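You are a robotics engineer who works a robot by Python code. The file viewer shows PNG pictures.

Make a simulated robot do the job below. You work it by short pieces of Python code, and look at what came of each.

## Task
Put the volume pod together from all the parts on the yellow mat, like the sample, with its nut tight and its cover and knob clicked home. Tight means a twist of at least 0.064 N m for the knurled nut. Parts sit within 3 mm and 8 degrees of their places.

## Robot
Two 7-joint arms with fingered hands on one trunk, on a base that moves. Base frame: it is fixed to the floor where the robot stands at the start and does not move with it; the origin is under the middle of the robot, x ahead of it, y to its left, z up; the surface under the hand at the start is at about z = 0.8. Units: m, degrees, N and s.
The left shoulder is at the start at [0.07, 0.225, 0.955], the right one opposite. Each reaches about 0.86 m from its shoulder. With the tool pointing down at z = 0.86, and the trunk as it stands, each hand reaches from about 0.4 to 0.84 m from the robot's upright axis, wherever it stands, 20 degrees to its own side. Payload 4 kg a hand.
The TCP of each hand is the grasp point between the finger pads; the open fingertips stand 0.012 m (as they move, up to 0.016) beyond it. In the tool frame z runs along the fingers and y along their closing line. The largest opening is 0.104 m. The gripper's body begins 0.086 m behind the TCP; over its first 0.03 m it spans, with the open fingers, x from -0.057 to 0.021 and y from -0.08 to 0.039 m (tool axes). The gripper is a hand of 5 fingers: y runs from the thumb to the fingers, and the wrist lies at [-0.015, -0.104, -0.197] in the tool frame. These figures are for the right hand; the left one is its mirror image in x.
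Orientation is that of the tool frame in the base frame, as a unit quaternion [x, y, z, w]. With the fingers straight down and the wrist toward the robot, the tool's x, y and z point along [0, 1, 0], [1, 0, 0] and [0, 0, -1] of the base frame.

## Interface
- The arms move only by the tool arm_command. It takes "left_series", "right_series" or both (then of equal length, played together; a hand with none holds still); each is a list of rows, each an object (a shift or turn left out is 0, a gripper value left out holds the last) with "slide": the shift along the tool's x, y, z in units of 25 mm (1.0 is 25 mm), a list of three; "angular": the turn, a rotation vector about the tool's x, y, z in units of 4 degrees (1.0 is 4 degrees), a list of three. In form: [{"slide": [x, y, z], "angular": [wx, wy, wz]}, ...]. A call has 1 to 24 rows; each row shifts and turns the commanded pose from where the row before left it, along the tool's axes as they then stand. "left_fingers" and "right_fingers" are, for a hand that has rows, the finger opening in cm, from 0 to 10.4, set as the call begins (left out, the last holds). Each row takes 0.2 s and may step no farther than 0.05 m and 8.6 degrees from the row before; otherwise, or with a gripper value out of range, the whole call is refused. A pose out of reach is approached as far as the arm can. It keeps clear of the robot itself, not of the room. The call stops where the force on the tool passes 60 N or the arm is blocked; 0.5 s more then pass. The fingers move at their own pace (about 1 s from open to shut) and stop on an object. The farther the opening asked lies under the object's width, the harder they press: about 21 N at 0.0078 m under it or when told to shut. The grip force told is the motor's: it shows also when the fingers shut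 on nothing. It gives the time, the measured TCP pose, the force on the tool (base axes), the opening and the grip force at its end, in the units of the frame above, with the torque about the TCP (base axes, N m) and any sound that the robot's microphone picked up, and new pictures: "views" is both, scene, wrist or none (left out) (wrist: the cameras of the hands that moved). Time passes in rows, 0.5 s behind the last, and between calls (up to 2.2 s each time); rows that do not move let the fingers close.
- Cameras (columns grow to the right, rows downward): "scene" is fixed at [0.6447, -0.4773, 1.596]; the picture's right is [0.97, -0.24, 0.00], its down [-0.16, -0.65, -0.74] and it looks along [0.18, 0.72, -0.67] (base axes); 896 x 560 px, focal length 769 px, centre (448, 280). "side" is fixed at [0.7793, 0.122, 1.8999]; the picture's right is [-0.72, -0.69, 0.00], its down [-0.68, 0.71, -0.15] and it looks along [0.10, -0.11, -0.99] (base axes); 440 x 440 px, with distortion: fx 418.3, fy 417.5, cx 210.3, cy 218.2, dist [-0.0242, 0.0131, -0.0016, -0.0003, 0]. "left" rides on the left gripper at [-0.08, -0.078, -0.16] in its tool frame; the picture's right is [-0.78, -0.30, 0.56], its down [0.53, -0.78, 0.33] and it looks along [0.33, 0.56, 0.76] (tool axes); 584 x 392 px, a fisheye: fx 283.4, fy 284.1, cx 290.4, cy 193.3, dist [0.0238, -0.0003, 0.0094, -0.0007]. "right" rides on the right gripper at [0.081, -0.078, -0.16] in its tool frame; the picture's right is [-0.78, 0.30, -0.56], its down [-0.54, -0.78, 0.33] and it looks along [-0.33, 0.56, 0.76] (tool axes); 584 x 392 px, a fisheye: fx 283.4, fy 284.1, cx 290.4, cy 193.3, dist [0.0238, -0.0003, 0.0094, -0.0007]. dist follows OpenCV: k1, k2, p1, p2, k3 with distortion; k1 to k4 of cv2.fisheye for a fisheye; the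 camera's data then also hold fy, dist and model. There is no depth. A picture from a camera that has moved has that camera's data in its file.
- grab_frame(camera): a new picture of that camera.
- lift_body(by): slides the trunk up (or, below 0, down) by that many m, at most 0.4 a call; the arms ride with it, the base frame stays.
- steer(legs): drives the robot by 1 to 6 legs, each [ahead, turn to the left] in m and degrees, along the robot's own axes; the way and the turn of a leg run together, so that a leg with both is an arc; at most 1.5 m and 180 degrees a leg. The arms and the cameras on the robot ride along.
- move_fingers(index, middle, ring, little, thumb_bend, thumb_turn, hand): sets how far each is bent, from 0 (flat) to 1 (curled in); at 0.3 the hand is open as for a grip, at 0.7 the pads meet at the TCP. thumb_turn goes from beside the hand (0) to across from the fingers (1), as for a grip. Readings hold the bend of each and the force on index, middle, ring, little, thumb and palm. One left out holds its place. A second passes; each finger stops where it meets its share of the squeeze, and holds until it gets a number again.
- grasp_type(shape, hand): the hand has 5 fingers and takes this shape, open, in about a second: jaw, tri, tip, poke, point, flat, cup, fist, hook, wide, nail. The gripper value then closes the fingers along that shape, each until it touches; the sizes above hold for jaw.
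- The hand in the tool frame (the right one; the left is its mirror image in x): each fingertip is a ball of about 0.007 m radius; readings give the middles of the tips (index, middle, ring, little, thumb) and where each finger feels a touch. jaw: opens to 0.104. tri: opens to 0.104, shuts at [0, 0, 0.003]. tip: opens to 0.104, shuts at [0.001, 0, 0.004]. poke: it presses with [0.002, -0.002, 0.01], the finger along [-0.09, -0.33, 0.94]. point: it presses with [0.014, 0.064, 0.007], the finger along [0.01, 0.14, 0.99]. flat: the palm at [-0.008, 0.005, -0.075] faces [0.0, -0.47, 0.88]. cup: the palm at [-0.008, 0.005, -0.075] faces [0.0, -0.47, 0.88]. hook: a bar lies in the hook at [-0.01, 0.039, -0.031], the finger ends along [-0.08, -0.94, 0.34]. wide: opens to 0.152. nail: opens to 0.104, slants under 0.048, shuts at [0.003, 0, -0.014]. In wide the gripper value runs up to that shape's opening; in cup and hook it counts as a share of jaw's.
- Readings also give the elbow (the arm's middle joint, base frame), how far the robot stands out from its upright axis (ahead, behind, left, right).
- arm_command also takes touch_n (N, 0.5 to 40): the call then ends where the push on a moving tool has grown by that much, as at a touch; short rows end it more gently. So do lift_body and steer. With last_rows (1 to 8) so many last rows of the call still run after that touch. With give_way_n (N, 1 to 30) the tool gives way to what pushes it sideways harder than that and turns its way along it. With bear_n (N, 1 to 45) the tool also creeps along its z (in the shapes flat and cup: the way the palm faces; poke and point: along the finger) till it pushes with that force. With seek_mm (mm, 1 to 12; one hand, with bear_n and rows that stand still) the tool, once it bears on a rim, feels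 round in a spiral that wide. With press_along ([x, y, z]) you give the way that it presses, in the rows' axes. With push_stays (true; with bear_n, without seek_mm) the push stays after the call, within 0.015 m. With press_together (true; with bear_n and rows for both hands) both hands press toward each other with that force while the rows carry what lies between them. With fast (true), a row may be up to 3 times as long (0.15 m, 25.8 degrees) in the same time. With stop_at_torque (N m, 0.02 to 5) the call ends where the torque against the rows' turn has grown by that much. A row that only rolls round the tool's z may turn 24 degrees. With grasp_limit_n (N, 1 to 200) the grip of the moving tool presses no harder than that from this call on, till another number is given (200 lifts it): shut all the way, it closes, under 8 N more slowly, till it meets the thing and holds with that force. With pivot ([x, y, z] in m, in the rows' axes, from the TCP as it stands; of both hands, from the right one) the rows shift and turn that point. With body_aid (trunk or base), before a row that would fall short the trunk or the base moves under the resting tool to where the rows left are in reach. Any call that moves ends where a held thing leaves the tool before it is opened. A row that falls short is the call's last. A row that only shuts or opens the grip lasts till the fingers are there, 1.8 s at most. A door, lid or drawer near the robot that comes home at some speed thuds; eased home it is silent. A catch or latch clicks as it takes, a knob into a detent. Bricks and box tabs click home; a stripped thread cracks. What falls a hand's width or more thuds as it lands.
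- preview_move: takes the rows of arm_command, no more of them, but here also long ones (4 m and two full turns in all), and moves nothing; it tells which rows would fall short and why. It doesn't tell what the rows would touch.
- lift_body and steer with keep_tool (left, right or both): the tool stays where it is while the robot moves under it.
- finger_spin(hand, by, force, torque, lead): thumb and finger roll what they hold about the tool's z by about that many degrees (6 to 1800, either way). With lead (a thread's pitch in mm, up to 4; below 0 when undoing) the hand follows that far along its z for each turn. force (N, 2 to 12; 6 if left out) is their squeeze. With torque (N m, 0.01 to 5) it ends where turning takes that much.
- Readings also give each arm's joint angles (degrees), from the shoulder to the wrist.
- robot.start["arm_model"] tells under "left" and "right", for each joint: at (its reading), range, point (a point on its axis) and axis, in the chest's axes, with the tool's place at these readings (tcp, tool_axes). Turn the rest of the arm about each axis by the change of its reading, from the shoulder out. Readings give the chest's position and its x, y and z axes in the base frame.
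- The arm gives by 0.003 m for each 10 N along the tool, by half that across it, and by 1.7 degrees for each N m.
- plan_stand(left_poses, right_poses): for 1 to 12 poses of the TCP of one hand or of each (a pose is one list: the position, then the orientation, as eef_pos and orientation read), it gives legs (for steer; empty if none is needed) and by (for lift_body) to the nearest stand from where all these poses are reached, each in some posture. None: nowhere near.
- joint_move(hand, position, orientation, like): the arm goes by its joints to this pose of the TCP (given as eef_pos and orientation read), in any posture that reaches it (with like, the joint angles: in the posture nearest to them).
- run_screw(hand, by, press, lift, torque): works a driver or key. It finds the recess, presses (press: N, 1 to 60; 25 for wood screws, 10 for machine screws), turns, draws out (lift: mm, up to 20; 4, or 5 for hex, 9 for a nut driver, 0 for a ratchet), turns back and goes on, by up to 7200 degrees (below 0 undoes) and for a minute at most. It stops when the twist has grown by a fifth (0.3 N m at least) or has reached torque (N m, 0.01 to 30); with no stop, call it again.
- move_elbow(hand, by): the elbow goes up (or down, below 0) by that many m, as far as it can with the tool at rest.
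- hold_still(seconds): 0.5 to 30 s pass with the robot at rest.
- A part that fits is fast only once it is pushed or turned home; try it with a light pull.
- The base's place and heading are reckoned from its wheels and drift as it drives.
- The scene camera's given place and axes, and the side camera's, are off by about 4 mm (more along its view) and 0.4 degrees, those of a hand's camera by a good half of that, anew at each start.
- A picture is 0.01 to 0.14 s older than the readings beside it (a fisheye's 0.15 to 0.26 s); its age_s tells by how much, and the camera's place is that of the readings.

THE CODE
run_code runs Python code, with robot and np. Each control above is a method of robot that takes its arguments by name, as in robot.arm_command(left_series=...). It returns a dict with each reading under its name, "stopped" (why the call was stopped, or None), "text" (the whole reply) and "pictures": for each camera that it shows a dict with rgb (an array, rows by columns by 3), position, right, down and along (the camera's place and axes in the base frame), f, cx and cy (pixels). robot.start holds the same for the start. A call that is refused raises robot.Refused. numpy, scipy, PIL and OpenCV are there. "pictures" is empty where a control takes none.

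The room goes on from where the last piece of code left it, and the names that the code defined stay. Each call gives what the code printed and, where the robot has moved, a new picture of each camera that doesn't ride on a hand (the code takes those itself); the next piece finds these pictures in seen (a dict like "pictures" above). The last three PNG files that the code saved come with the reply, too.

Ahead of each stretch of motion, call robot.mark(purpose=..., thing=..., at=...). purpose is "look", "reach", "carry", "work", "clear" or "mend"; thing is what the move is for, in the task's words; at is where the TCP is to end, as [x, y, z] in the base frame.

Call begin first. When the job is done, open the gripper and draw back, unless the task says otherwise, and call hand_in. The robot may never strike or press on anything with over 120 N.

Request:
begin()

```text
The code runs in /workdir/runs/start0.
time: 0.0
left_eef_pos: [0.4379, 0.2959, 1.0431]
left_orientation: [0.707, 0.707, -0.001, 0.0]
left_force: [-0.3, 0.7, -0.3]
left_moment: [0.02, 0.03, -0.01]
left_gripper_width: 0.1035
left_finger_force: 0.1
left_shape: jaw
left_bend: [0.3, 0.3, 0.3, 0.3, 0.3, 0.97]
left_finger forces: [0.1, 0.0, 0.0, 0.0, 0.1, 0.0]
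left_fingertips: [[-0.0059, 0.0582, 0.0027], [0.0105, 0.0594, 0.0041], [0.0282, 0.0604, -0.0001], [0.0435, 0.057, -0.0187], [-0.0004, -0.059, 0.0023]]
left_joint angles: [103.2, 58.6, -46.8, 110.4, 85.8, -115.2, 46.2]
left_elbow: [0.244, 0.5002, 1.0113]
right_eef_pos: [0.5998, -0.2097, 1.0248]
right_orientation: [0.708, 0.707, 0.0, 0.001]
right_force: [0.2, 0.7, -0.6]
right_moment: [0.01, 0.0, 0.03]
right_gripper_width: 0.1037
right_finger_force: 0.0
right_shape: jaw
right_bend: [0.3, 0.3, 0.3, 0.3, 0.3, 0.97]
right_finger forces: [0.0, 0.0, 0.0, 0.1, 0.0, 0.1]
right_fingertips: [[0.0055, 0.0588, 0.0033], [-0.0107, 0.0594, 0.0043], [-0.0284, 0.0587, 0.0005], [-0.0428, 0.0567, -0.0184], [0.0009, -0.0589, 0.0015]]
right_joint angles: [90.9, 27.2, -37.1, 84.0, 50.9, -115.2, 32.5]
right_elbow: [0.3668, -0.3637, 0.9768]
trunk travel left (down, up): [-0.45, 0.49]
robot x, y, heading: [0.0039, -0.001, -0.1]
stands out: [0.676, 0.27, 0.579, 0.445]
chest position: [-0.0002, -0.0007, 0.9541]
chest axes: [[1.0, 0.0, -0.0002], [0.0, 1.0, -0.0001], [0.0002, 0.0001, 1.0]]
at 0 s; pictures: scene, side
```

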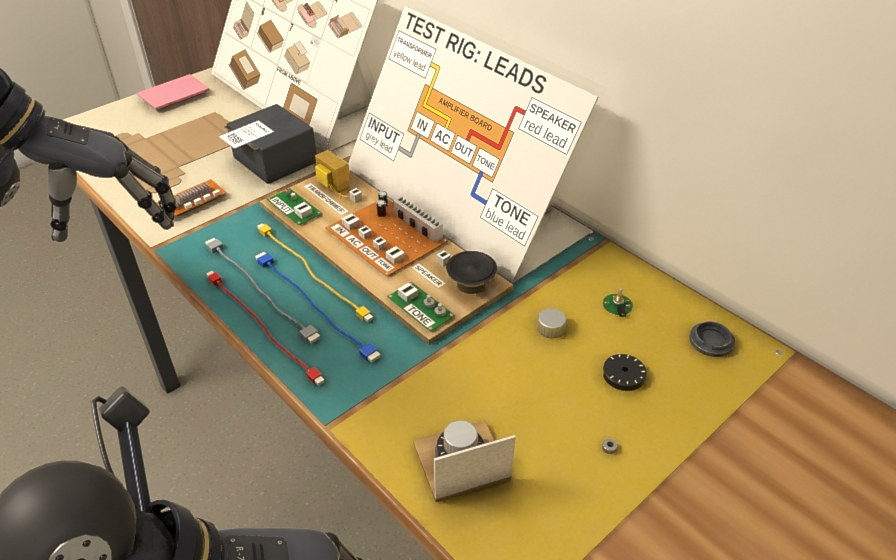

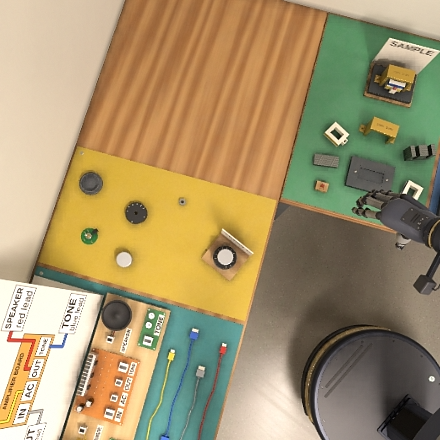

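```python
import numpy as np, cv2
from PIL import Image
print(robot.start.keys())
for k,p in robot.start['pictures'].items():
    print(k,{a:(b if a!='rgb' else b.shape) for a,b in p.items()})
print(robot.start['arm_model'])
def save(img,name,box=None,s=1):
    im=Image.fromarray(img)
    if box: im=im.crop(box)
    im=im.resize((int(im.width*s),int(im.height*s)),Image.LANCZOS)
    im.save(name)
P=robot.start['pictures']
save(P['scene']['rgb'],'a.png',(500,260,780,480),4)
save(P['scene']['rgb'],'b.png',(400,400,540,510),7)
save(P['side']['rgb'],'c.png',(60,150,280,310),5)
```

```text
dict_keys(['stopped', 'text', 'time', 'left_eef_pos', 'left_orientation', 'left_force', 'left_moment', 'left_gripper_width', 'left_finger_force', 'left_shape', 'left_bend', 'left_finger forces', 'left_fingertips', 'left_joint angles', 'left_elbow', 'right_eef_pos', 'right_orientation', 'right_force', 'right_moment', 'right_gripper_width', 'right_finger_force', 'right_shape', 'right_bend', 'right_finger forces', 'right_fingertips', 'right_joint angles', 'right_elbow', 'trunk travel left (down, up)', 'robot x, y, heading', 'stands out', 'chest position', 'chest axes', 'pictures', 'arm_model'])
scene {'position': array([ 0.6447, -0.4773,  1.596 ]), 'right': array([ 0.9697, -0.2444,  0.    ]), 'down': array([-0.1646, -0.653 , -0.7393]), 'along': array([ 0.1807,  0.7169, -0.6734]), 'f': 769.3, 'cx': 448.0, 'cy': 280.0, 'age_s': 0.025, 'rgb': (560, 896, 3)}
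right {'position': array([ 0.5219, -0.1302,  1.1831]), 'right': array([ 0.2982, -0.7745,  0.5579]), 'down': array([-0.7761, -0.537 , -0.3307]), 'along': array([ 0.5556, -0.3344, -0.7612]), 'f': 283.4, 'cx': 290.4, 'cy': 193.3, 'fy': 284.1, 'dist': array([ 0.0238, -0.0003,  0.0094, -0.0007]), 'model': 'fisheye', 'age_s': 0.211, 'rgb': (392, 584, 3)}
left {'position': array([0.3623, 0.2144, 1.2028]), 'right': array([-0.2959, -0.7757, -0.5574]), 'down': array([-0.7762,  0.5354, -0.3329]), 'along': array([ 0.5566,  0.3342, -0.7606]), 'f': 283.4, 'cx': 290.4, 'cy': 193.3, 'fy': 284.1, 'dist': array([ 0.0238, -0.0003,  0.0094, -0.0007]), 'model': 'fisheye', 'age_s': 0.18, 'rgb': (392, 584, 3)}
side {'position': array([0.7793, 0.122 , 1.8999]), 'right': array([-0.7222, -0.6917,  0.    ]), 'down': array([-0.6843,  0.7145, -0.1455]), 'along': array([ 0.1006, -0.1051, -0.9894]), 'f': 418.3, 'cx': 210.3, 'cy': 218.2, 'fy': 417.5, 'dist': array([-0.0242,  0.0131, -0.0016, -0.0003,  0.    ]), 'model': 'radial', 'age_s': 0.033, 'rgb': (440, 440, 3)}
{'left': {'at': [103.17, 58.61, -46.77, 110.39, 85.81, -115.17, 46.2], 'range': [[-66.0, 170.0], [-23.0, 147.0], [-147.0, 147.0], [2.0, 144.0], [-164.0, 164.0], [-115.0, 115.0], [-172.0, 172.0]], 'point': [[0.0698, 0.1549, 0.0001], [0.0698, 0.2249, 0.0001], [0.12, 0.3094, 0.0119], [0.2462, 0.499, 0.0555], [0.2831, 0.4476, 0.1344], [0.3346, 0.3099, 0.2855], [0.3677, 0.3099, 0.2415]], 'axis': [[0.0, -1.0, -0.0001], [-0.228, -0.0001, 0.9737], [-0.5071, -0.8536, -0.1188], [0.7354, -0.3567, -0.5761], [-0.2445, 0.6532, -0.7166], [-0.5765, -0.6922, -0.4342], [-0.6016, 0.0, 0.7988]], 'slides': [False, False, False, False, False, False, False], 'tcp': [0.439, 0.2949, 0.0882], 'tool_axes': [[0.0, 1.0, 0.0], [1.0, 0.0, -0.0002], [-0.0002, 0.0, -1.0]]},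 'right': {'at': [90.92, 27.16, -37.11, 84.01, 50.85, -115.17, 32.47], 'range': [[-66.0, 170.0], [-23.0, 147.0], [-147.0, 147.0], [2.0, 144.0], [-164.0, 164.0], [-115.0, 115.0], [-172.0, 172.0]], 'point': [[0.0698, -0.1551, 0.0001], [0.0698, -0.2251, 0.0001], [0.1579, -0.2703, 0.0015], [0.3687, -0.3649, 0.0208], [0.4209, -0.3269, 0.0987], [0.4955, -0.2244, 0.2671], [0.5286, -0.2244, 0.2232]], 'axis': [[0.0, -1.0, -0.0001], [0.0162, 0.0001, -0.9999], [0.8896, -0.4564, 0.0144], [-0.3737, -0.7096, 0.5974], [0.3538, 0.4863, 0.799], [0.429, -0.8434, 0.3234], [0.6017, -0.0002, -0.7987]], 'slides': [False, False, False, False, False, False, False], 'tcp': [0.5999, -0.2094, 0.0699], 'tool_axes': [[-0.0003, 1.0, -0.0004], [1.0, 0.0003, -0.0001], [-0.0001, -0.0004, -1.0]]}}
at 0 s; pictures: a.png, b.png, c.png
```

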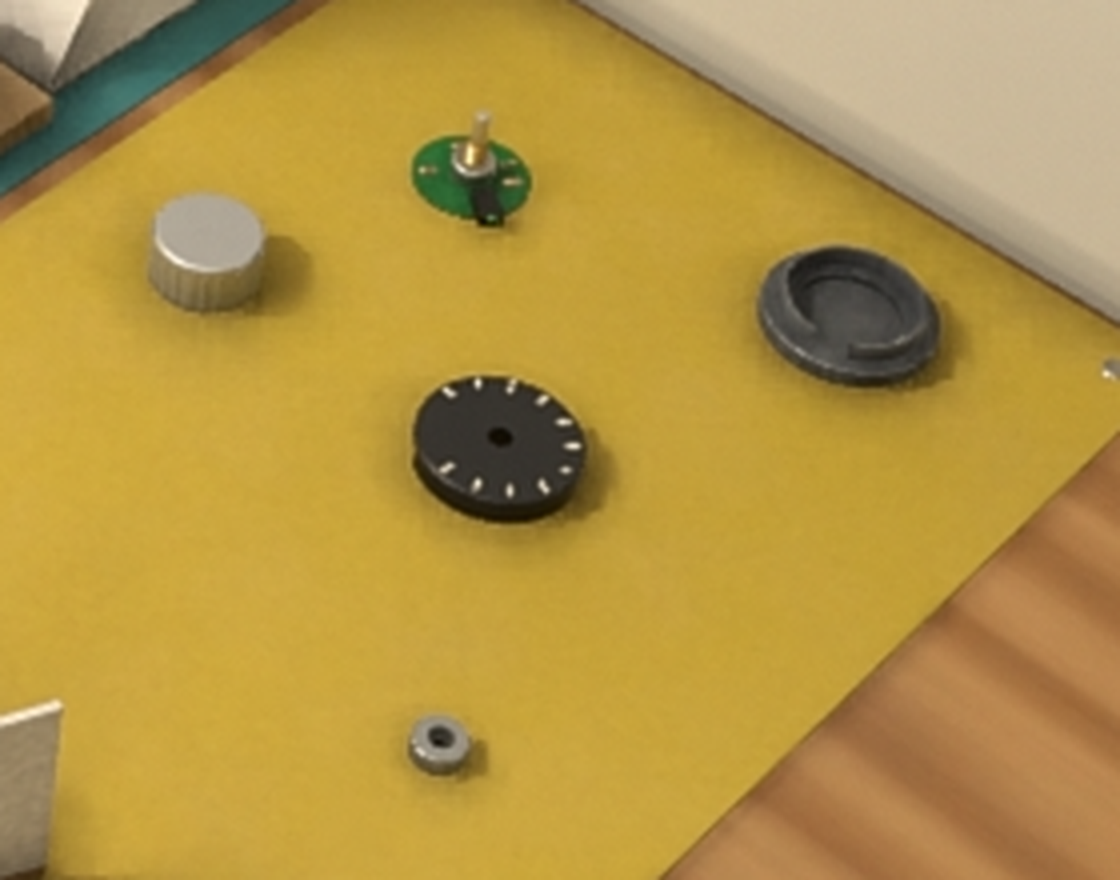

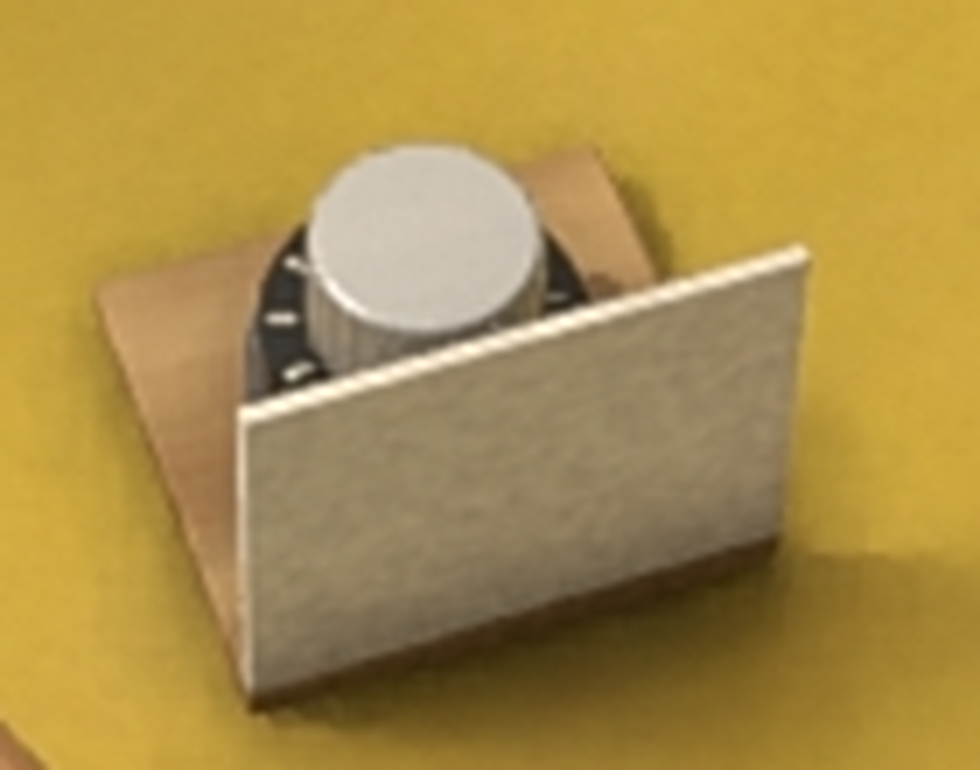

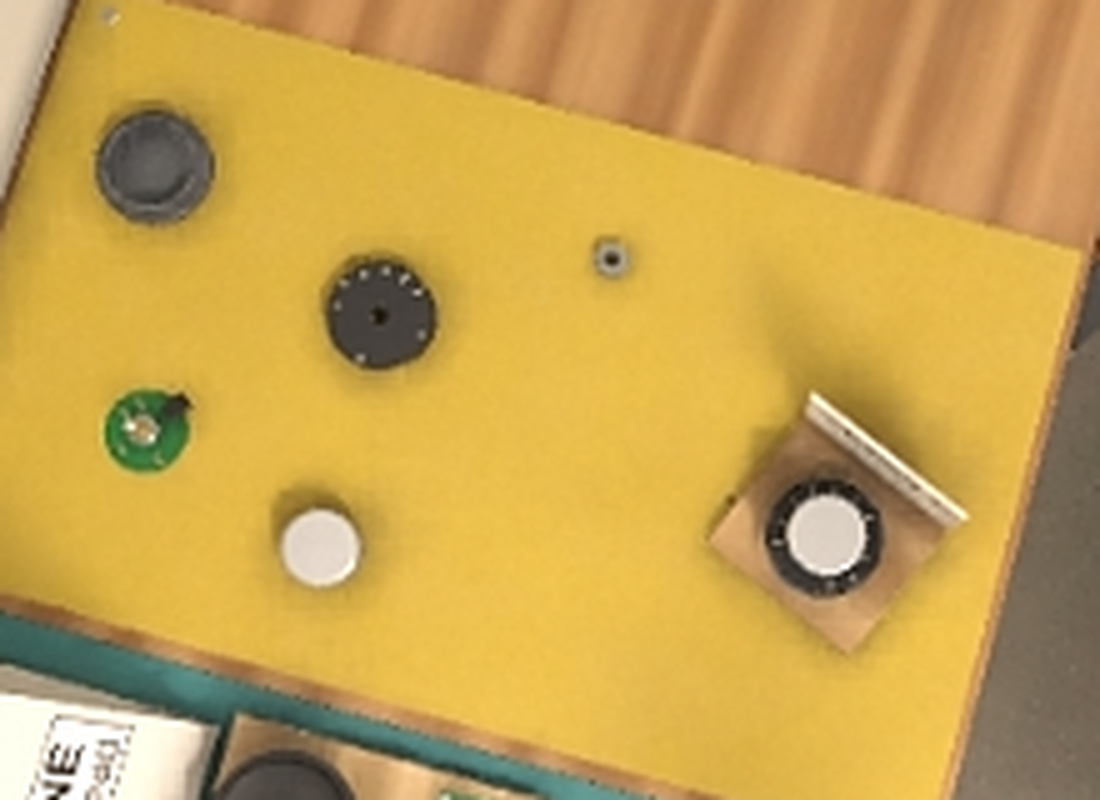

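```python
def grab(cam,n=1):
    ims=[]
    for i in range(n):
        r=robot.grab_frame(camera=cam)
        p=r['pictures'][cam]
        ims.append(p['rgb'].astype(float))
    p=dict(p); p['rgb']=np.clip(np.mean(ims,0),0,255).astype(np.uint8); p['f32']=np.mean(ims,0)
    return p
def Kd(p):
    K=np.array([[p['f'],0,p['cx']],[0,p.get('fy',p['f']),p['cy']],[0,0,1.]])
    return K,np.array(p.get('dist',np.zeros(5)),float)
def Rc(p):
    return np.array([p['right'],p['down'],p['along']],float)
def ray(p,u,v):
    K,d=Kd(p)
    pt=np.array([[[u,v]]],float)
    if p.get('model')=='fisheye': x=cv2.fisheye.undistortPoints(pt,K,d)[0,0]
    else: x=cv2.undistortPoints(pt,K,d)[0,0]
    r=Rc(p).T@np.array([x[0],x[1],1]); return r/np.linalg.norm(r)
def onz(p,u,v,z):
    r=ray(p,u,v); o=np.array(p['position']); return o+r*(z-o[2])/r[2]
def proj(p,X):
    X=np.atleast_2d(np.array(X,float)); c=(X-np.array(p['position']))@Rc(p).T
    K,d=Kd(p)
    if p.get('model')=='fisheye':
        r=np.hypot(c[:,0],c[:,1]); th=np.arctan2(r,c[:,2])
        td=th*(1+d[0]*th**2+d[1]*th**4+d[2]*th**6+d[3]*th**8)
        s=td/np.maximum(r,1e-12)
        return np.c_[K[0,0]*c[:,0]*s+K[0,2],K[1,1]*c[:,1]*s+K[1,2]]
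    return cv2.projectPoints(c.reshape(-1,1,3),np.zeros(3),np.zeros(3),K,d)[0].reshape(-1,2)
def tri(obs):
    A=np.zeros((3,3));b=np.zeros(3)
    for p,u,v in obs:
        r=ray(p,u,v);M=np.eye(3)-np.outer(r,r);A+=M;b+=M@np.array(p['position'])
    X=np.linalg.solve(A,b)
    return X,[np.round(proj(p,X)[0]-[u,v],2) for p,u,v in obs]
np.set_printoptions(precision=4,suppress=True,linewidth=150)
S=grab('scene',12); D=grab('side',12); L0=grab('left',3); R0=grab('right',3)
def cs(x,y): return (500+x/4-.5,260+y/4-.5)
def cd(x,y): return (60+x/5-.5,150+y/5-.5)
for n,a,b in [('knobtop',(208,232),(320,547)),('cover',(500,437),(380,316)),('nut',(440,737),(611,258)),('base',(850,305),(155,166)),('board',(471,177),(147,430)),('screw',(1112,369),(110,15))]:
    print(n,tri([(S,*cs(*a)),(D,*cd(*b))]))
print('sample knob',tri([(S,400+425/7-.5,400+238/7-.5),(D,*cd(827,535))]))
save(S['rgb'],'a.png',(590,275,750,365),7)
save(L0['rgb'],'b.png',None,2); save(R0['rgb'],'c.png',None,2)
```

```text
knobtop (array([0.9777, 0.239 , 0.8168]), [array([ 0.01, -0.03]), array([0.02, 0.01])])
cover (array([1.0441, 0.1321, 0.8064]), [array([-0.3 , -0.01]), array([-0.05, -0.13])])
nut (array([0.9777, 0.0249, 0.8037]), [array([-0.02, -0.03]), array([0.01, 0.  ])])
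base (array([1.1888, 0.1583, 0.8071]), [array([-0.13, -0.02]), array([-0.01, -0.05])])
board (array([1.0919, 0.2616, 0.7959]), [array([ 0.16, -0.04]), array([0.06, 0.08])])
screw (array([1.2716, 0.1173, 0.7952]), [array([ 0.38, -0.08]), array([0.1 , 0.19])])
sample knob (array([0.7931, 0.055 , 0.8464]), [array([-0.55, -0.01]), array([-0.13, -0.22])])
at 0 s; pictures: a.png, b.png, c.png
```

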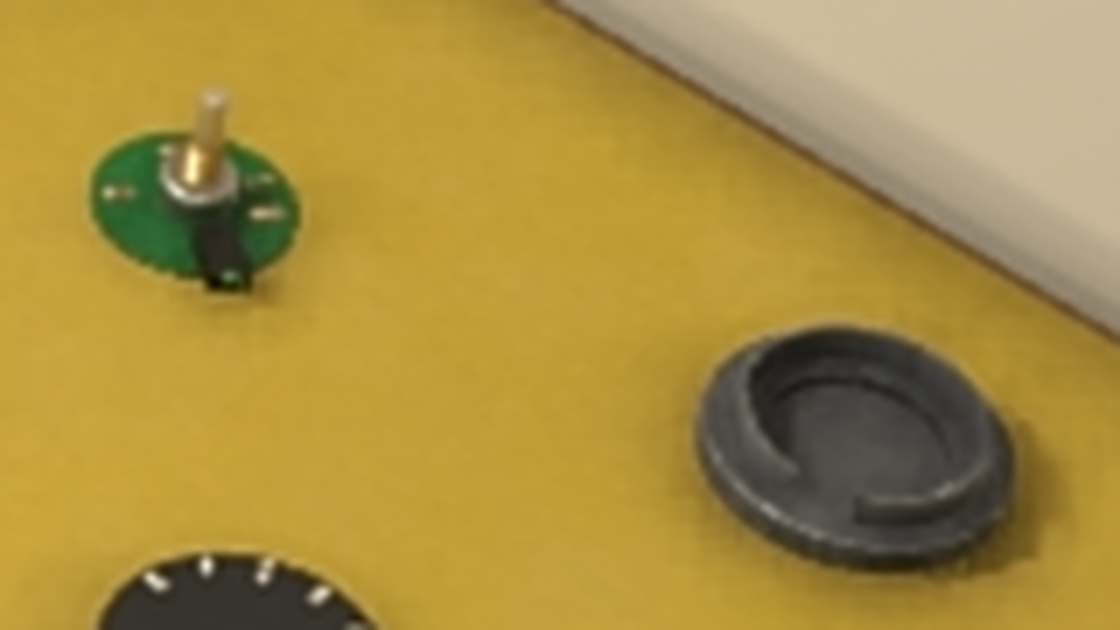

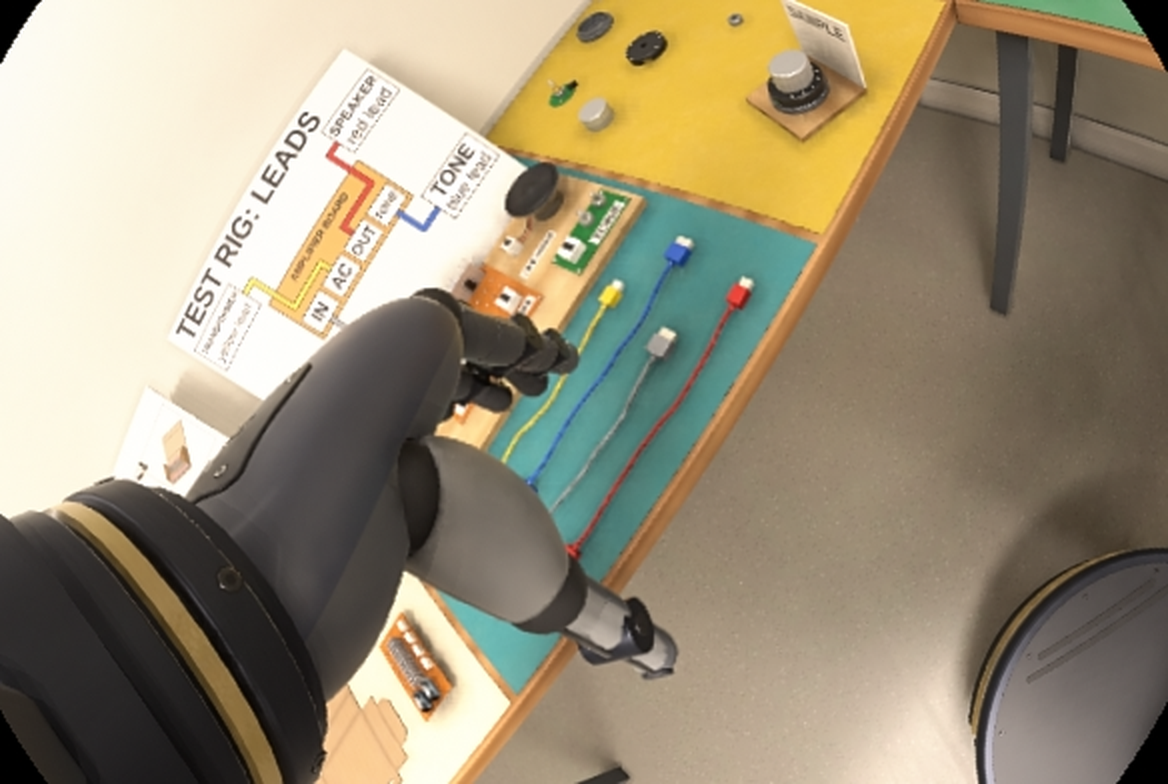

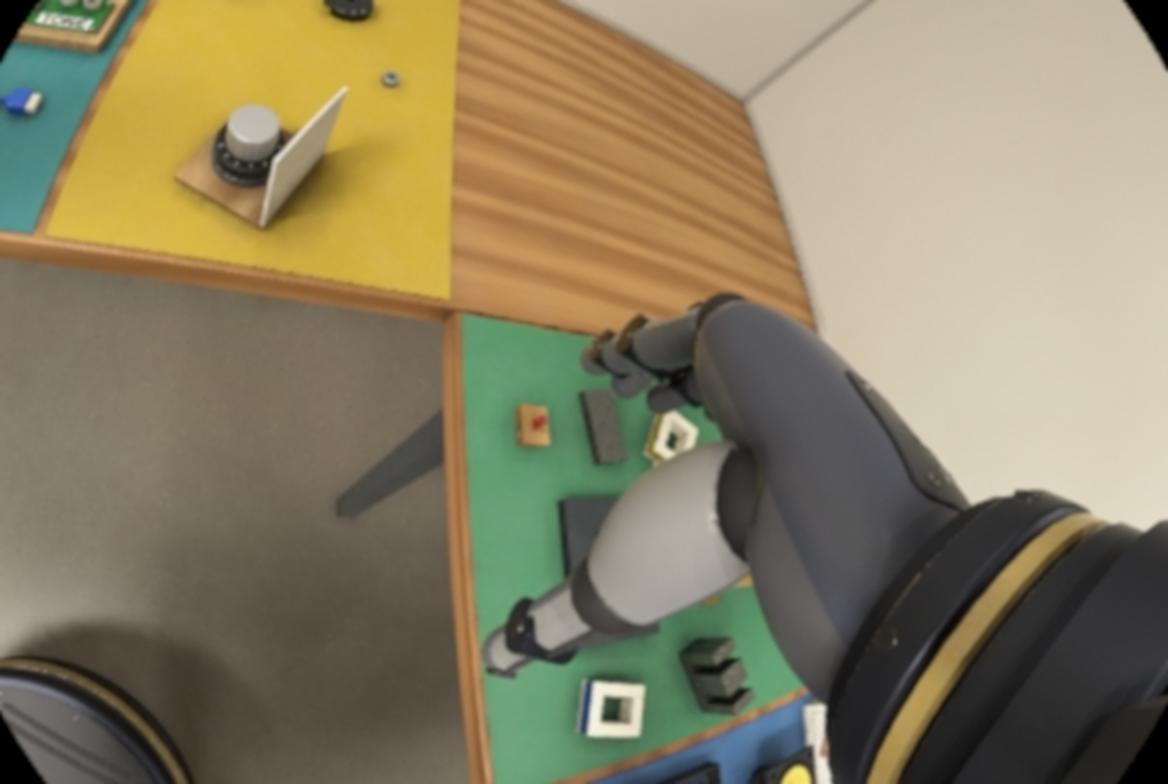

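```python
def ortho(p,z,x0,x1,y0,y1,res,img=None):
    # image up = +x, image left = +y
    xs=np.arange(x1,x0,-res); ys=np.arange(y1,y0,-res)
    X,Y=np.meshgrid(xs,ys,indexing='ij')
    pts=np.c_[X.ravel(),Y.ravel(),np.full(X.size,z)]
    uv=proj(p,pts).astype(np.float32)
    im=p['rgb'] if img is None else img
    return cv2.remap(im,uv[:,0].reshape(X.shape),uv[:,1].reshape(X.shape),cv2.INTER_CUBIC)
def grid(im,x0,x1,y0,y1,res,step):
    im=im.copy()
    for x in np.arange(np.ceil(x0/step)*step,x1,step):
        r=int(round((x1-x)/res)); cv2.line(im,(0,r),(im.shape[1],r),(255,0,255),1); cv2.putText(im,'%.3g'%x if step>=.01 else '%.3f'%x,(2,r-2),0,.4,(255,0,0),1)
    for y in np.arange(np.ceil(y0/step)*step,y1,step):
        c=int(round((y1-y)/res)); cv2.line(im,(c,0),(c,im.shape[0]),(255,0,255),1); cv2.putText(im,'%.3f'%y,(c+2,12),0,.4,(255,0,0),1)
    return im
b=(0.0,1.6,-0.8,0.9,0.0016)
Image.fromarray(grid(ortho(D,0.796,*b),*b,0.1)).save('a.png')
Image.fromarray(grid(ortho(S,0.796,*b),*b,0.1)).save('b.png')
save(L0['rgb'],'c.png',(260,0,450,80),6)
```

```text
at 0 s; pictures: a.png, b.png, c.png
```

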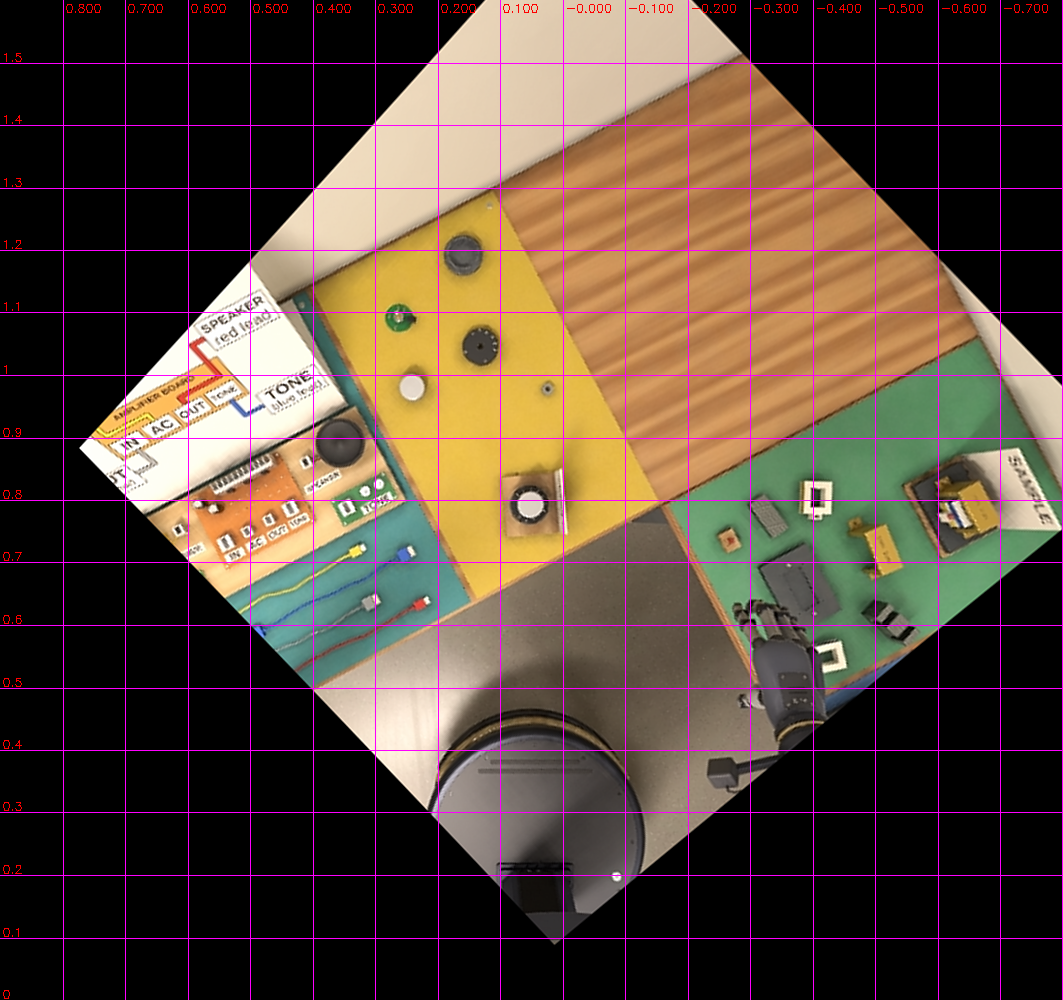

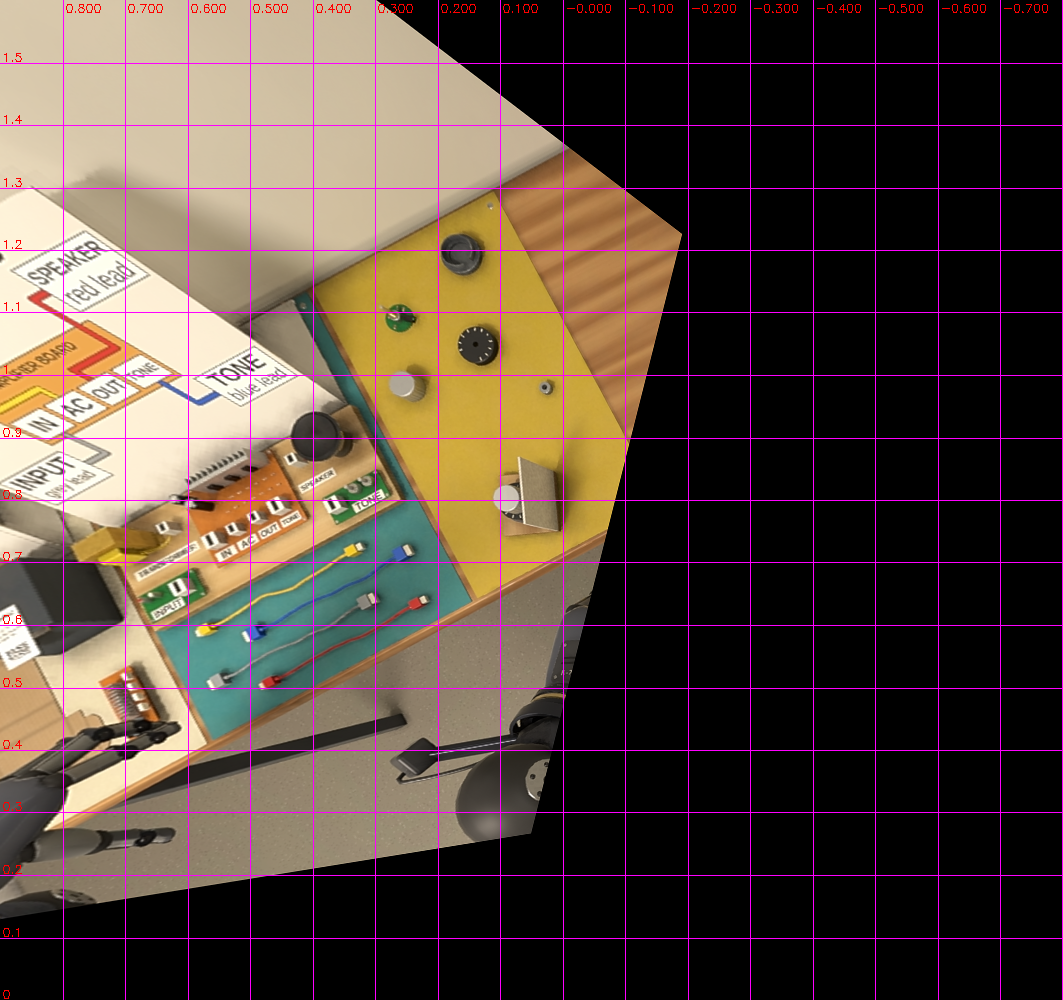

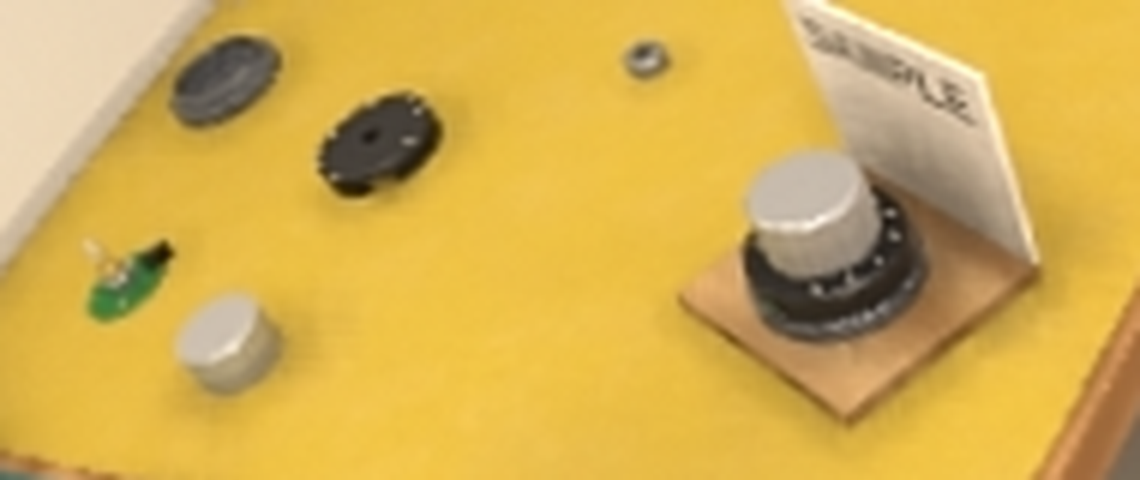

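```python
U=np.array([0.885,0.466,0]);V=np.array([-0.466,0.885,0])
def uv(X): return np.round([X@U,X@V,X[2]],3)
for n,p,a in [('leg L',L0,(1000,313)),('leg2 L',L0,(1060,160)),('leg R',R0,(345,515)),('skirt1',L0,(925,107)),('skirt2',L0,(1160,175))]:
    X=onz(p,a[0]/2,a[1]/2,0); print(n,X,uv(X))
for a in [(600,232),(795,352),(890,406)]:
    X=onz(S,*a,0.796); print('back edge',X,uv(X))
for a in [(330,428),(450,558),(150,247)]:
    X=onz(S,*a,0.796); print('front edge',X,uv(X))
ims=[]
for c,z in [((1.189,0.158),0.808),((1.092,0.262),0.800),((1.044,0.132),0.807)]:
    b=(c[0]-.045,c[0]+.045,c[1]-.045,c[1]+.045,0.00025)
    ims.append(np.vstack([ortho(p,z,*b)[:360,:360] for p in (S,D)]))
Image.fromarray(np.hstack(ims)).save('a.png')
save(L0['rgb'],'b.png',(440,0,584,120),6)
```

```text
leg L [ 0.7727 -0.2311  0.    ] [ 0.576 -0.565  0.   ]
leg2 L [ 0.9876 -0.6351  0.    ] [ 0.578 -1.022  0.   ]
leg R [ 0.7752 -0.2586  0.    ] [ 0.566 -0.59   0.   ]
skirt1 [ 1.356  -0.4947  0.    ] [ 0.97 -1.07  0.  ]
skirt2 [ 0.7996 -0.8071  0.    ] [ 0.332 -1.087  0.   ]
back edge [1.1326 0.4274 0.796 ] [ 1.202 -0.15   0.796]
back edge [1.294  0.1104 0.796 ] [ 1.197 -0.505  0.796]
back edge [ 1.3605 -0.0045  0.796 ] [ 1.202 -0.638  0.796]
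front edge [0.645  0.1394 0.796 ] [ 0.636 -0.177  0.796]
front edge [ 0.7499 -0.0688  0.796 ] [ 0.632 -0.41   0.796]
front edge [0.4105 0.5694 0.796 ] [0.629 0.313 0.796]
at 0 s; pictures: a.png, b.png
```

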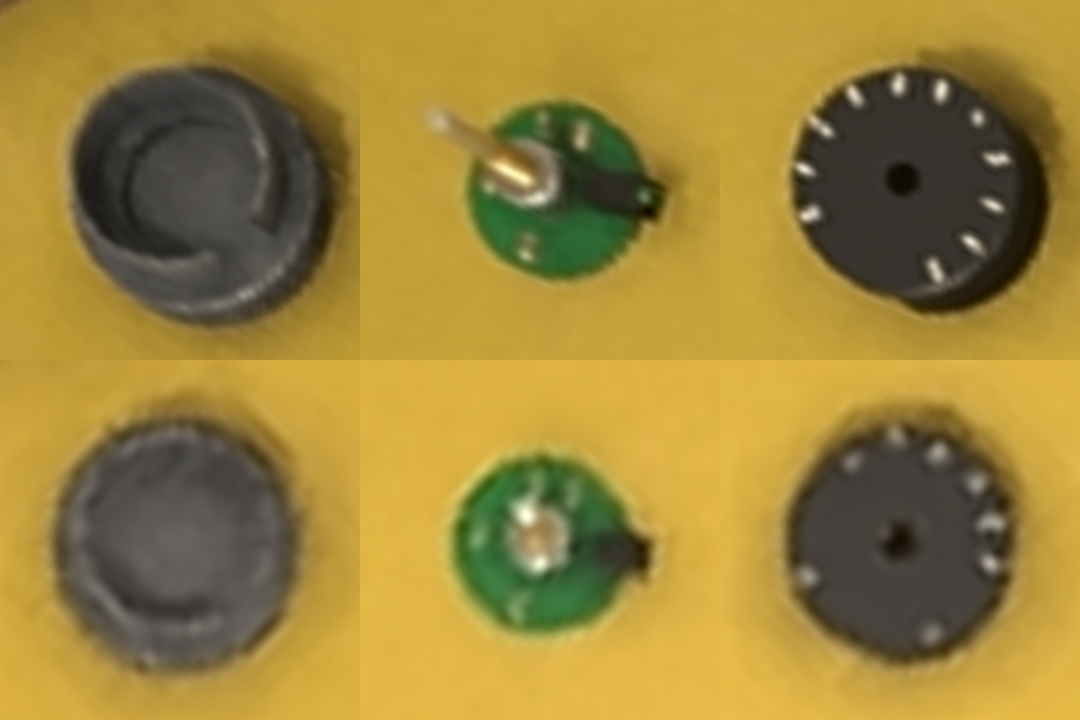

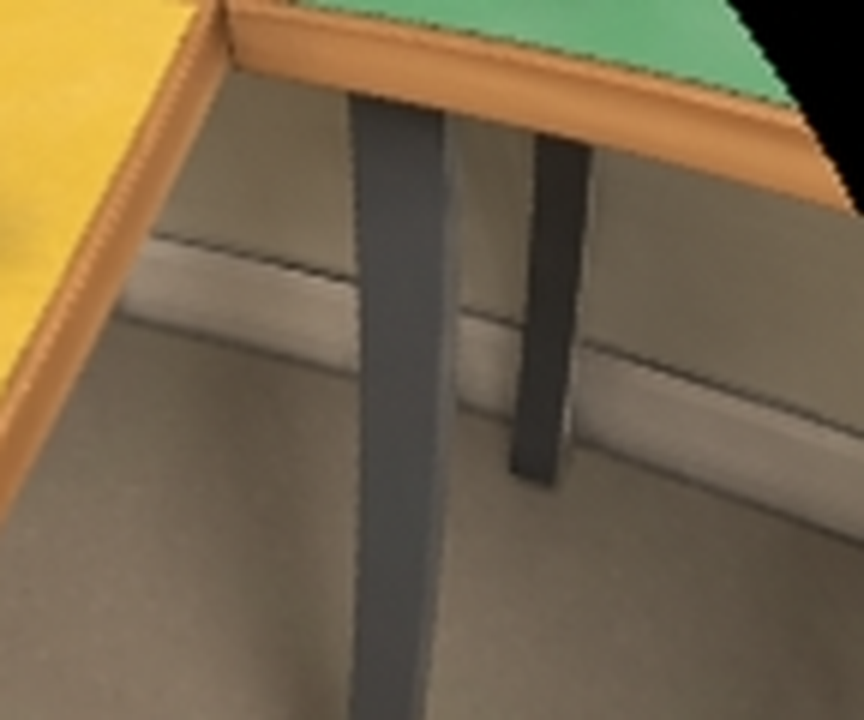

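```python
for n,o in [('poster TR',[(S,597,97),(L0,345/2,50/2)]),('poster TL',[(S,405,8),(L0,170/2,343/2)]),('card top a',[(S,515,436),(R0,346/2,89/2)]),('card top b',[(S,435,459),(R0,275/2,160/2)])]:
    X,e=tri(o); print(n,X,uv(X),e)
print(uv(onz(S,510,283,0.796)))
for a in [(745,102),(870,3)]:
    r=ray(R0,a[0]/2,a[1]/2); o=R0['position']; t=(-1.09-o@V)/(r@V); print('corner',uv(o+t*r))
print(uv(onz(R0,745/2,102/2,0.796)))
from scipy.spatial.transform import Rotation as Rot
from scipy.optimize import least_squares
AM=robot.start['arm_model']
def fk(h,q):
    m=AM[h]; R=np.eye(3); t=np.zeros(3); pts=[]
    for i in range(7):
        a=np.array(m['axis'][i]);a/=np.linalg.norm(a);p=np.array(m['point'][i])
        pts.append(R@p+t)
        Ri=Rot.from_rotvec(a*np.radians(q[i]-m['at'][i])).as_matrix()
        t=R@(p-Ri@p)+t; R=R@Ri
    return R@np.array(m['tcp'])+t, R@np.array(m['tool_axes']).T, pts
def Rtool(yaw,tilt=0,roll=0):
    R0_=np.array([[0,1,0],[1,0,0],[0,0,-1.]]).T
    return Rot.from_euler('z',yaw,degrees=True).as_matrix()@Rot.from_euler('y',-tilt,degrees=True).as_matrix()@Rot.from_euler('x',roll,degrees=True).as_matrix()@R0_
def ik(h,pos,R,stand,q0=None):
    x,y,hd,zc=stand; Rb=Rot.from_euler('z',hd,degrees=True).as_matrix()
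    p=Rb.T@(np.array(pos)-[x,y,zc]); Rr=Rb.T@R
    rg=np.array(AM[h]['range']); q0=np.clip(np.array(AM[h]['at'] if q0 is None else q0),rg[:,0]+1,rg[:,1]-1)
    def f(q):
        a,b,_=fk(h,q); return np.r_[(a-p)*1000,Rot.from_matrix(b@Rr.T).as_rotvec()*300,(q-q0)*0.003]
    s=least_squares(f,q0,bounds=(rg[:,0],rg[:,1]))
    e=f(s.x); el=Rb@fk(h,s.x)[2][3]+[x,y,zc]
    return np.round(s.x),round(np.linalg.norm(e[:6]),1),el
parts=dict(base=(1.189,0.158,0.83),board=(1.092,0.262,0.82),cover=(1.044,0.132,0.80),nut=(0.978,0.025,0.80),knob=(0.978,0.239,0.81))
for stand in [(0.47,0.0,0,1.0),(0.48,0.02,10,1.0),(0.48,0.02,10,1.08)]:
    print(stand)
    for n,yaw in [('board',20),('base',-24),('cover',-50),('base',14),('nut',-20),('base',-20),('knob',-20)]:
        print(' ',n,yaw,*ik('left',parts[n],Rtool(yaw),stand))
    print('  R',*ik('right',(1.18,0.135,0.815),Rtool(50,40),stand))
```

```text
poster TR [1.0832 0.4101 1.061 ] [ 1.15  -0.142  1.061] [array([ 0.  , -0.17]), array([0.09, 0.03])]
poster TL [0.8863 0.7819 1.0573] [1.149 0.279 1.057] [array([-0.15, -0.55]), array([0.34, 0.01])]
card top a [0.8435 0.0052 0.8847] [ 0.749 -0.388  0.885] [array([-0.07,  3.13]), array([-0.68, -2.13])]
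card top b [ 0.7493 -0.0031  0.8869] [ 0.662 -0.352  0.887] [array([-0.31,  2.59]), array([-0.65, -2.01])]
[ 1.001 -0.138  0.796]
corner [ 1.201 -1.09   0.801]
corner [ 1.199 -1.09   1.107]
[ 1.213 -1.1    0.796]
(0.47, 0.0, 0, 1.0)
  board 20 [ 76.  47. -67.  98.  48. -88.  65.] 0.0 [0.7732 0.4534 0.949 ]
  base -24 [ 80.  28. -64.  65.  67. -68.   9.] 0.0 [0.8368 0.3628 0.9546]
  cover -50 [ 68.  43. -60.  98.  76. -69.  -1.] 0.0 [0.7794 0.4362 0.9149]
  base 14 [ 83.  24. -72.  69.  48. -81.  56.] 0.0 [0.848  0.3406 0.9692]
  nut -20 [ 73.  29. -72. 115.  49. -86.  59.] 0.0 [0.8262 0.3702 0.9215]
  base -20 [ 80.  28. -65.  67.  64. -69.  15.] 0.0 [0.8368 0.3634 0.9559]
  knob -20 [ 68.  66. -63. 121.  66. -69.  34.] 0.0 [0.6836 0.5188 0.9525]
  R [ 57.   3. -48.  65.  57. -29. -16.] 0.0 [ 0.8248 -0.2264  0.8325]
(0.48, 0.02, 10, 1.0)
  board 20 [ 79.  30. -71.  90.  47. -88.  64.] 0.0 [0.7703 0.4509 0.9507]
  base -24 [ 83.  10. -67.  52.  67. -66.   6.] 0.0 [0.8253 0.3462 0.9661]
  cover -50 [ 72.  26. -64.  90.  74. -70.  -2.] 0.0 [0.7748 0.4307 0.9126]
  base 14 [ 86.   6. -76.  56.  49. -77.  54.] 0.0 [0.8323 0.3234 0.9816]
  nut -20 [ 76.  14. -76. 106.  48. -84.  57.] 0.0 [0.8111 0.3682 0.927 ]
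  base -20 [ 83.  10. -68.  54.  65. -66.  12.] 0.0 [0.825  0.3473 0.9672]
  knob -20 [ 70.  47. -64. 115.  62. -74.  34.] 0.0 [0.6926 0.5193 0.9277]
  R [ 51.  22. -45.  83.  49. -31.  -0.] 0.0 [ 0.8548 -0.252   0.8153]
(0.48, 0.02, 10, 1.08)
  board 20 [ 71.  30. -74.  89.  40. -81.  67.] 0.0 [0.7606 0.4494 0.9904]
  base -24 [ 76.  10. -69.  52.  64. -58.   5.] 0.0 [0.8188 0.3451 1.0065]
  cover -50 [ 65.  26. -68.  88.  70. -62.  -4.] 0.0 [0.7614 0.4301 0.9585]
  base 14 [ 79.   6. -78.  55.  44. -70.  57.] 0.0 [0.8274 0.3221 1.0195]
  nut -20 [ 68.  15. -81. 104.  39. -78.  58.] 0.0 [0.7947 0.3695 0.9591]
  base -20 [ 76.  10. -70.  53.  62. -59.  12.] 0.0 [0.8186 0.3463 1.0075]
  knob -20 [ 62.  48. -69. 114.  53. -66.  35.] 0.0 [0.6782 0.5185 0.9763]
  R [ 50.  23. -56.  76.  50. -17.   1.] 0.0 [ 0.8485 -0.2616  0.8899]
at 0 s; pictures: none, as the robot has not moved
```

```python
def quat(R): return Rot.from_matrix(R).as_quat().tolist()
lp=[list(parts[n])+quat(Rtool(y)) for n,y in [('board',20),('base',-24),('cover',-60),('base',4),('nut',-20),('knob',-20)]]
print(robot.plan_stand(left_poses=lp)['text'])
for stand in [(0.47,0.0,0,1.09),(0.46,0.02,5,1.09),(0.44,0.0,0,1.09)]:
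    print(stand)
    for n,yaw in [('board',20),('base',-24),('cover',-65),('base',0),('nut',-20),('base',-60),('base',20),('knob',-20)]:
        print(' ',n,yaw,*ik('left',parts[n],Rtool(yaw),stand))
    for y in (55,70): print('  R',*ik('right',(1.18,0.135,0.825),Rtool(y,40),stand))
last=robot.start
def pose(h,r=None):
    r=r or last
    return np.array(r[h+'_eef_pos'],float),Rot.from_quat(r[h+'_orientation']).as_matrix()
def ypr(R):
    M=R@Rtool(0).T; e=Rot.from_matrix(M).as_euler('ZYX',degrees=True); return np.round([e[0],-e[1],e[2]],2)
def show(r,h='left',full=False):
    global last
    last=r
    if full: print(r['text']); return
    p,R=pose(h,r)
    print('t',r['time'],'stop',r['stopped'],'| pos',p,'ypr',ypr(R),'F',r[h+'_force'],'M',r[h+'_moment'],'w',r[h+'_gripper_width'],'grip',r[h+'_finger_force'],r[h+'_finger forces'])
    ex=[l for l in r['text'].split('\n') if not l.startswith(('left_','right_','time','trunk','robot x','stands','chest'))]
    if ex: print('  ',ex)
def rows_from(poses,p0,R0):
    rows=[];p,R=p0,R0
    for p1,R1 in poses:
        rows.append(dict(slide=(R.T@(p1-p)/0.025).tolist(),angular=(Rot.from_matrix(R.T@R1).as_rotvec(degrees=True)/4).tolist()))
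        p,R=p1,R1
    return rows
def path(p0,R0,pts,R1,n=None,vmax=0.035,wmax=6.5,rot=(0,1)):
    # smooth Bezier path through control points, eased at both ends
    C=np.array([p0]+[np.array(q,float) for q in pts])
    from math import comb
    t=np.linspace(0,1,400);k=len(C)-1
    B=sum(comb(k,i)*((1-t)**(k-i)*t**i)[:,None]*C[i] for i in range(k+1))
    s=np.r_[0,np.cumsum(np.linalg.norm(np.diff(B,axis=0),axis=1))];Lp=s[-1]
    rv=Rot.from_matrix(R0.T@R1).as_rotvec();ang=np.degrees(np.linalg.norm(rv))
    if n is None: n=int(min(24,max(2,np.ceil(1.3*max(Lp/vmax,ang/wmax/(rot[1]-rot[0]))))))
    out=[]
    for i in range(1,n+1):
        x=i/n; e=0.4*x+0.6*x*x*(3-2*x)
        p=np.array([np.interp(e*Lp,s,B[:,j]) for j in range(3)]) if Lp>1e-7 else C[-1]
        f=np.clip((e-rot[0])/(rot[1]-rot[0]),0,1)
        out.append((p,R0@Rot.from_rotvec(rv*f).as_matrix()))
    return out
```

```text
legs: [[0.525, 0.0]]
by: 0.1
(0.47, 0.0, 0, 1.09)
  board 20 [ 67.  47. -70.  97.  40. -80.  69.] 0.0 [0.7624 0.4524 1.0008]
  base -24 [ 72.  28. -67.  64.  64. -59.   9.] 0.0 [0.8278 0.3625 1.0039]
  cover -65 [ 59.  40. -60.  90.  82. -64. -26.] 0.0 [0.7708 0.4236 0.9619]
  base 0 [ 74.  26. -72.  69.  48. -66.  44.] 0.0 [0.8332 0.3546 1.0101]
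  nut -20 [ 64.  30. -77. 113.  37. -78.  60.] 0.0 [0.8064 0.3733 0.9628]
  base -60 [ 73.  19. -54.  41.  83. -70. -49.] 0.0 [0.846  0.3175 1.0067]
  base 20 [ 76.  22. -75.  67.  41. -76.  66.] 0.0 [0.8442 0.3313 1.0169]
  knob -20 [ 59.  66. -69. 119.  54. -58.  37.] 0.0 [0.6752 0.5176 1.0173]
  R [ 49.  -6. -31.  52.  72. -34. -54.] 0.0 [ 0.7966 -0.1815  0.8865]
  R [ 60. -12. -11.  27.  80. -54. -84.] 0.0 [ 0.8268 -0.1497  0.9443]
(0.46, 0.02, 5, 1.09)
  board 20 [ 70.  35. -73.  89.  39. -79.  67.] 0.0 [0.7584 0.4478 0.9977]
  base -24 [ 75.  15. -68.  51.  64. -57.   5.] 0.0 [0.8175 0.343  1.012 ]
  cover -65 [ 62.  28. -62.  81.  80. -66. -28.] 0.0 [0.7647 0.4149 0.9587]
  base 0 [ 76.  14. -74.  56.  49. -63.  40.] 0.0 [0.8208 0.3369 1.0185]
  nut -20 [ 66.  20. -79. 104.  38. -77.  58.] 0.0 [0.7917 0.3693 0.9648]
  base -60 [ 82.  -2. -55.   7.  87. -68. -65.] 1.4 [0.839  0.2531 1.0576]
  base 20 [ 78.   9. -78.  53.  42. -72.  63.] 0.0 [0.8288 0.3108 1.027 ]
  knob -20 [ 60.  53. -69. 113.  52. -63.  36.] 0.0 [0.6763 0.5183 0.9914]
  R [ 46.   3. -28.  59.  72. -35. -51.] 0.0 [ 0.7979 -0.1813  0.873 ]
  R [ 54.  -4. -12.  39.  79. -56. -78.] 0.0 [ 0.8236 -0.1455  0.9134]
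(0.44, 0.0, 0, 1.09)
  board 20 [ 68.  43. -70.  89.  41. -77.  65.] 0.0 [0.7482 0.4363 1.002 ]
  base -24 [ 74.  22. -66.  52.  66. -57.   2.] 0.0 [0.8126 0.3317 1.0114]
  cover -65 [ 60.  36. -59.  81.  82. -66. -31.] 0.0 [0.7564 0.4037 0.9616]
  base 0 [ 76.  21. -72.  57.  50. -63.  38.] 0.0 [0.8155 0.3279 1.0175]
  nut -20 [ 65.  29. -76. 107.  39. -75.  56.] 0.0 [0.782  0.3662 0.9666]
  base -60 [ 82.   6. -55.   7.  89. -69. -67.] 2.1 [0.8384 0.2408 1.0577]
  base 20 [ 77.  17. -76.  55.  43. -72.  61.] 0.0 [0.8242 0.3039 1.0252]
  knob -20 [ 60.  62. -68. 112.  56. -58.  33.] 0.0 [0.6633 0.5064 1.0093]
  R [  77.    0. -106.   37.   24.   18.   66.] 0.0 [ 0.8305 -0.2065  1.0118]
  R [ 71. -12. -39.   7. 117. -50. -97.] 15.7 [ 0.8168 -0.1429  0.9988]
at 0 s; pictures: scene, side
```

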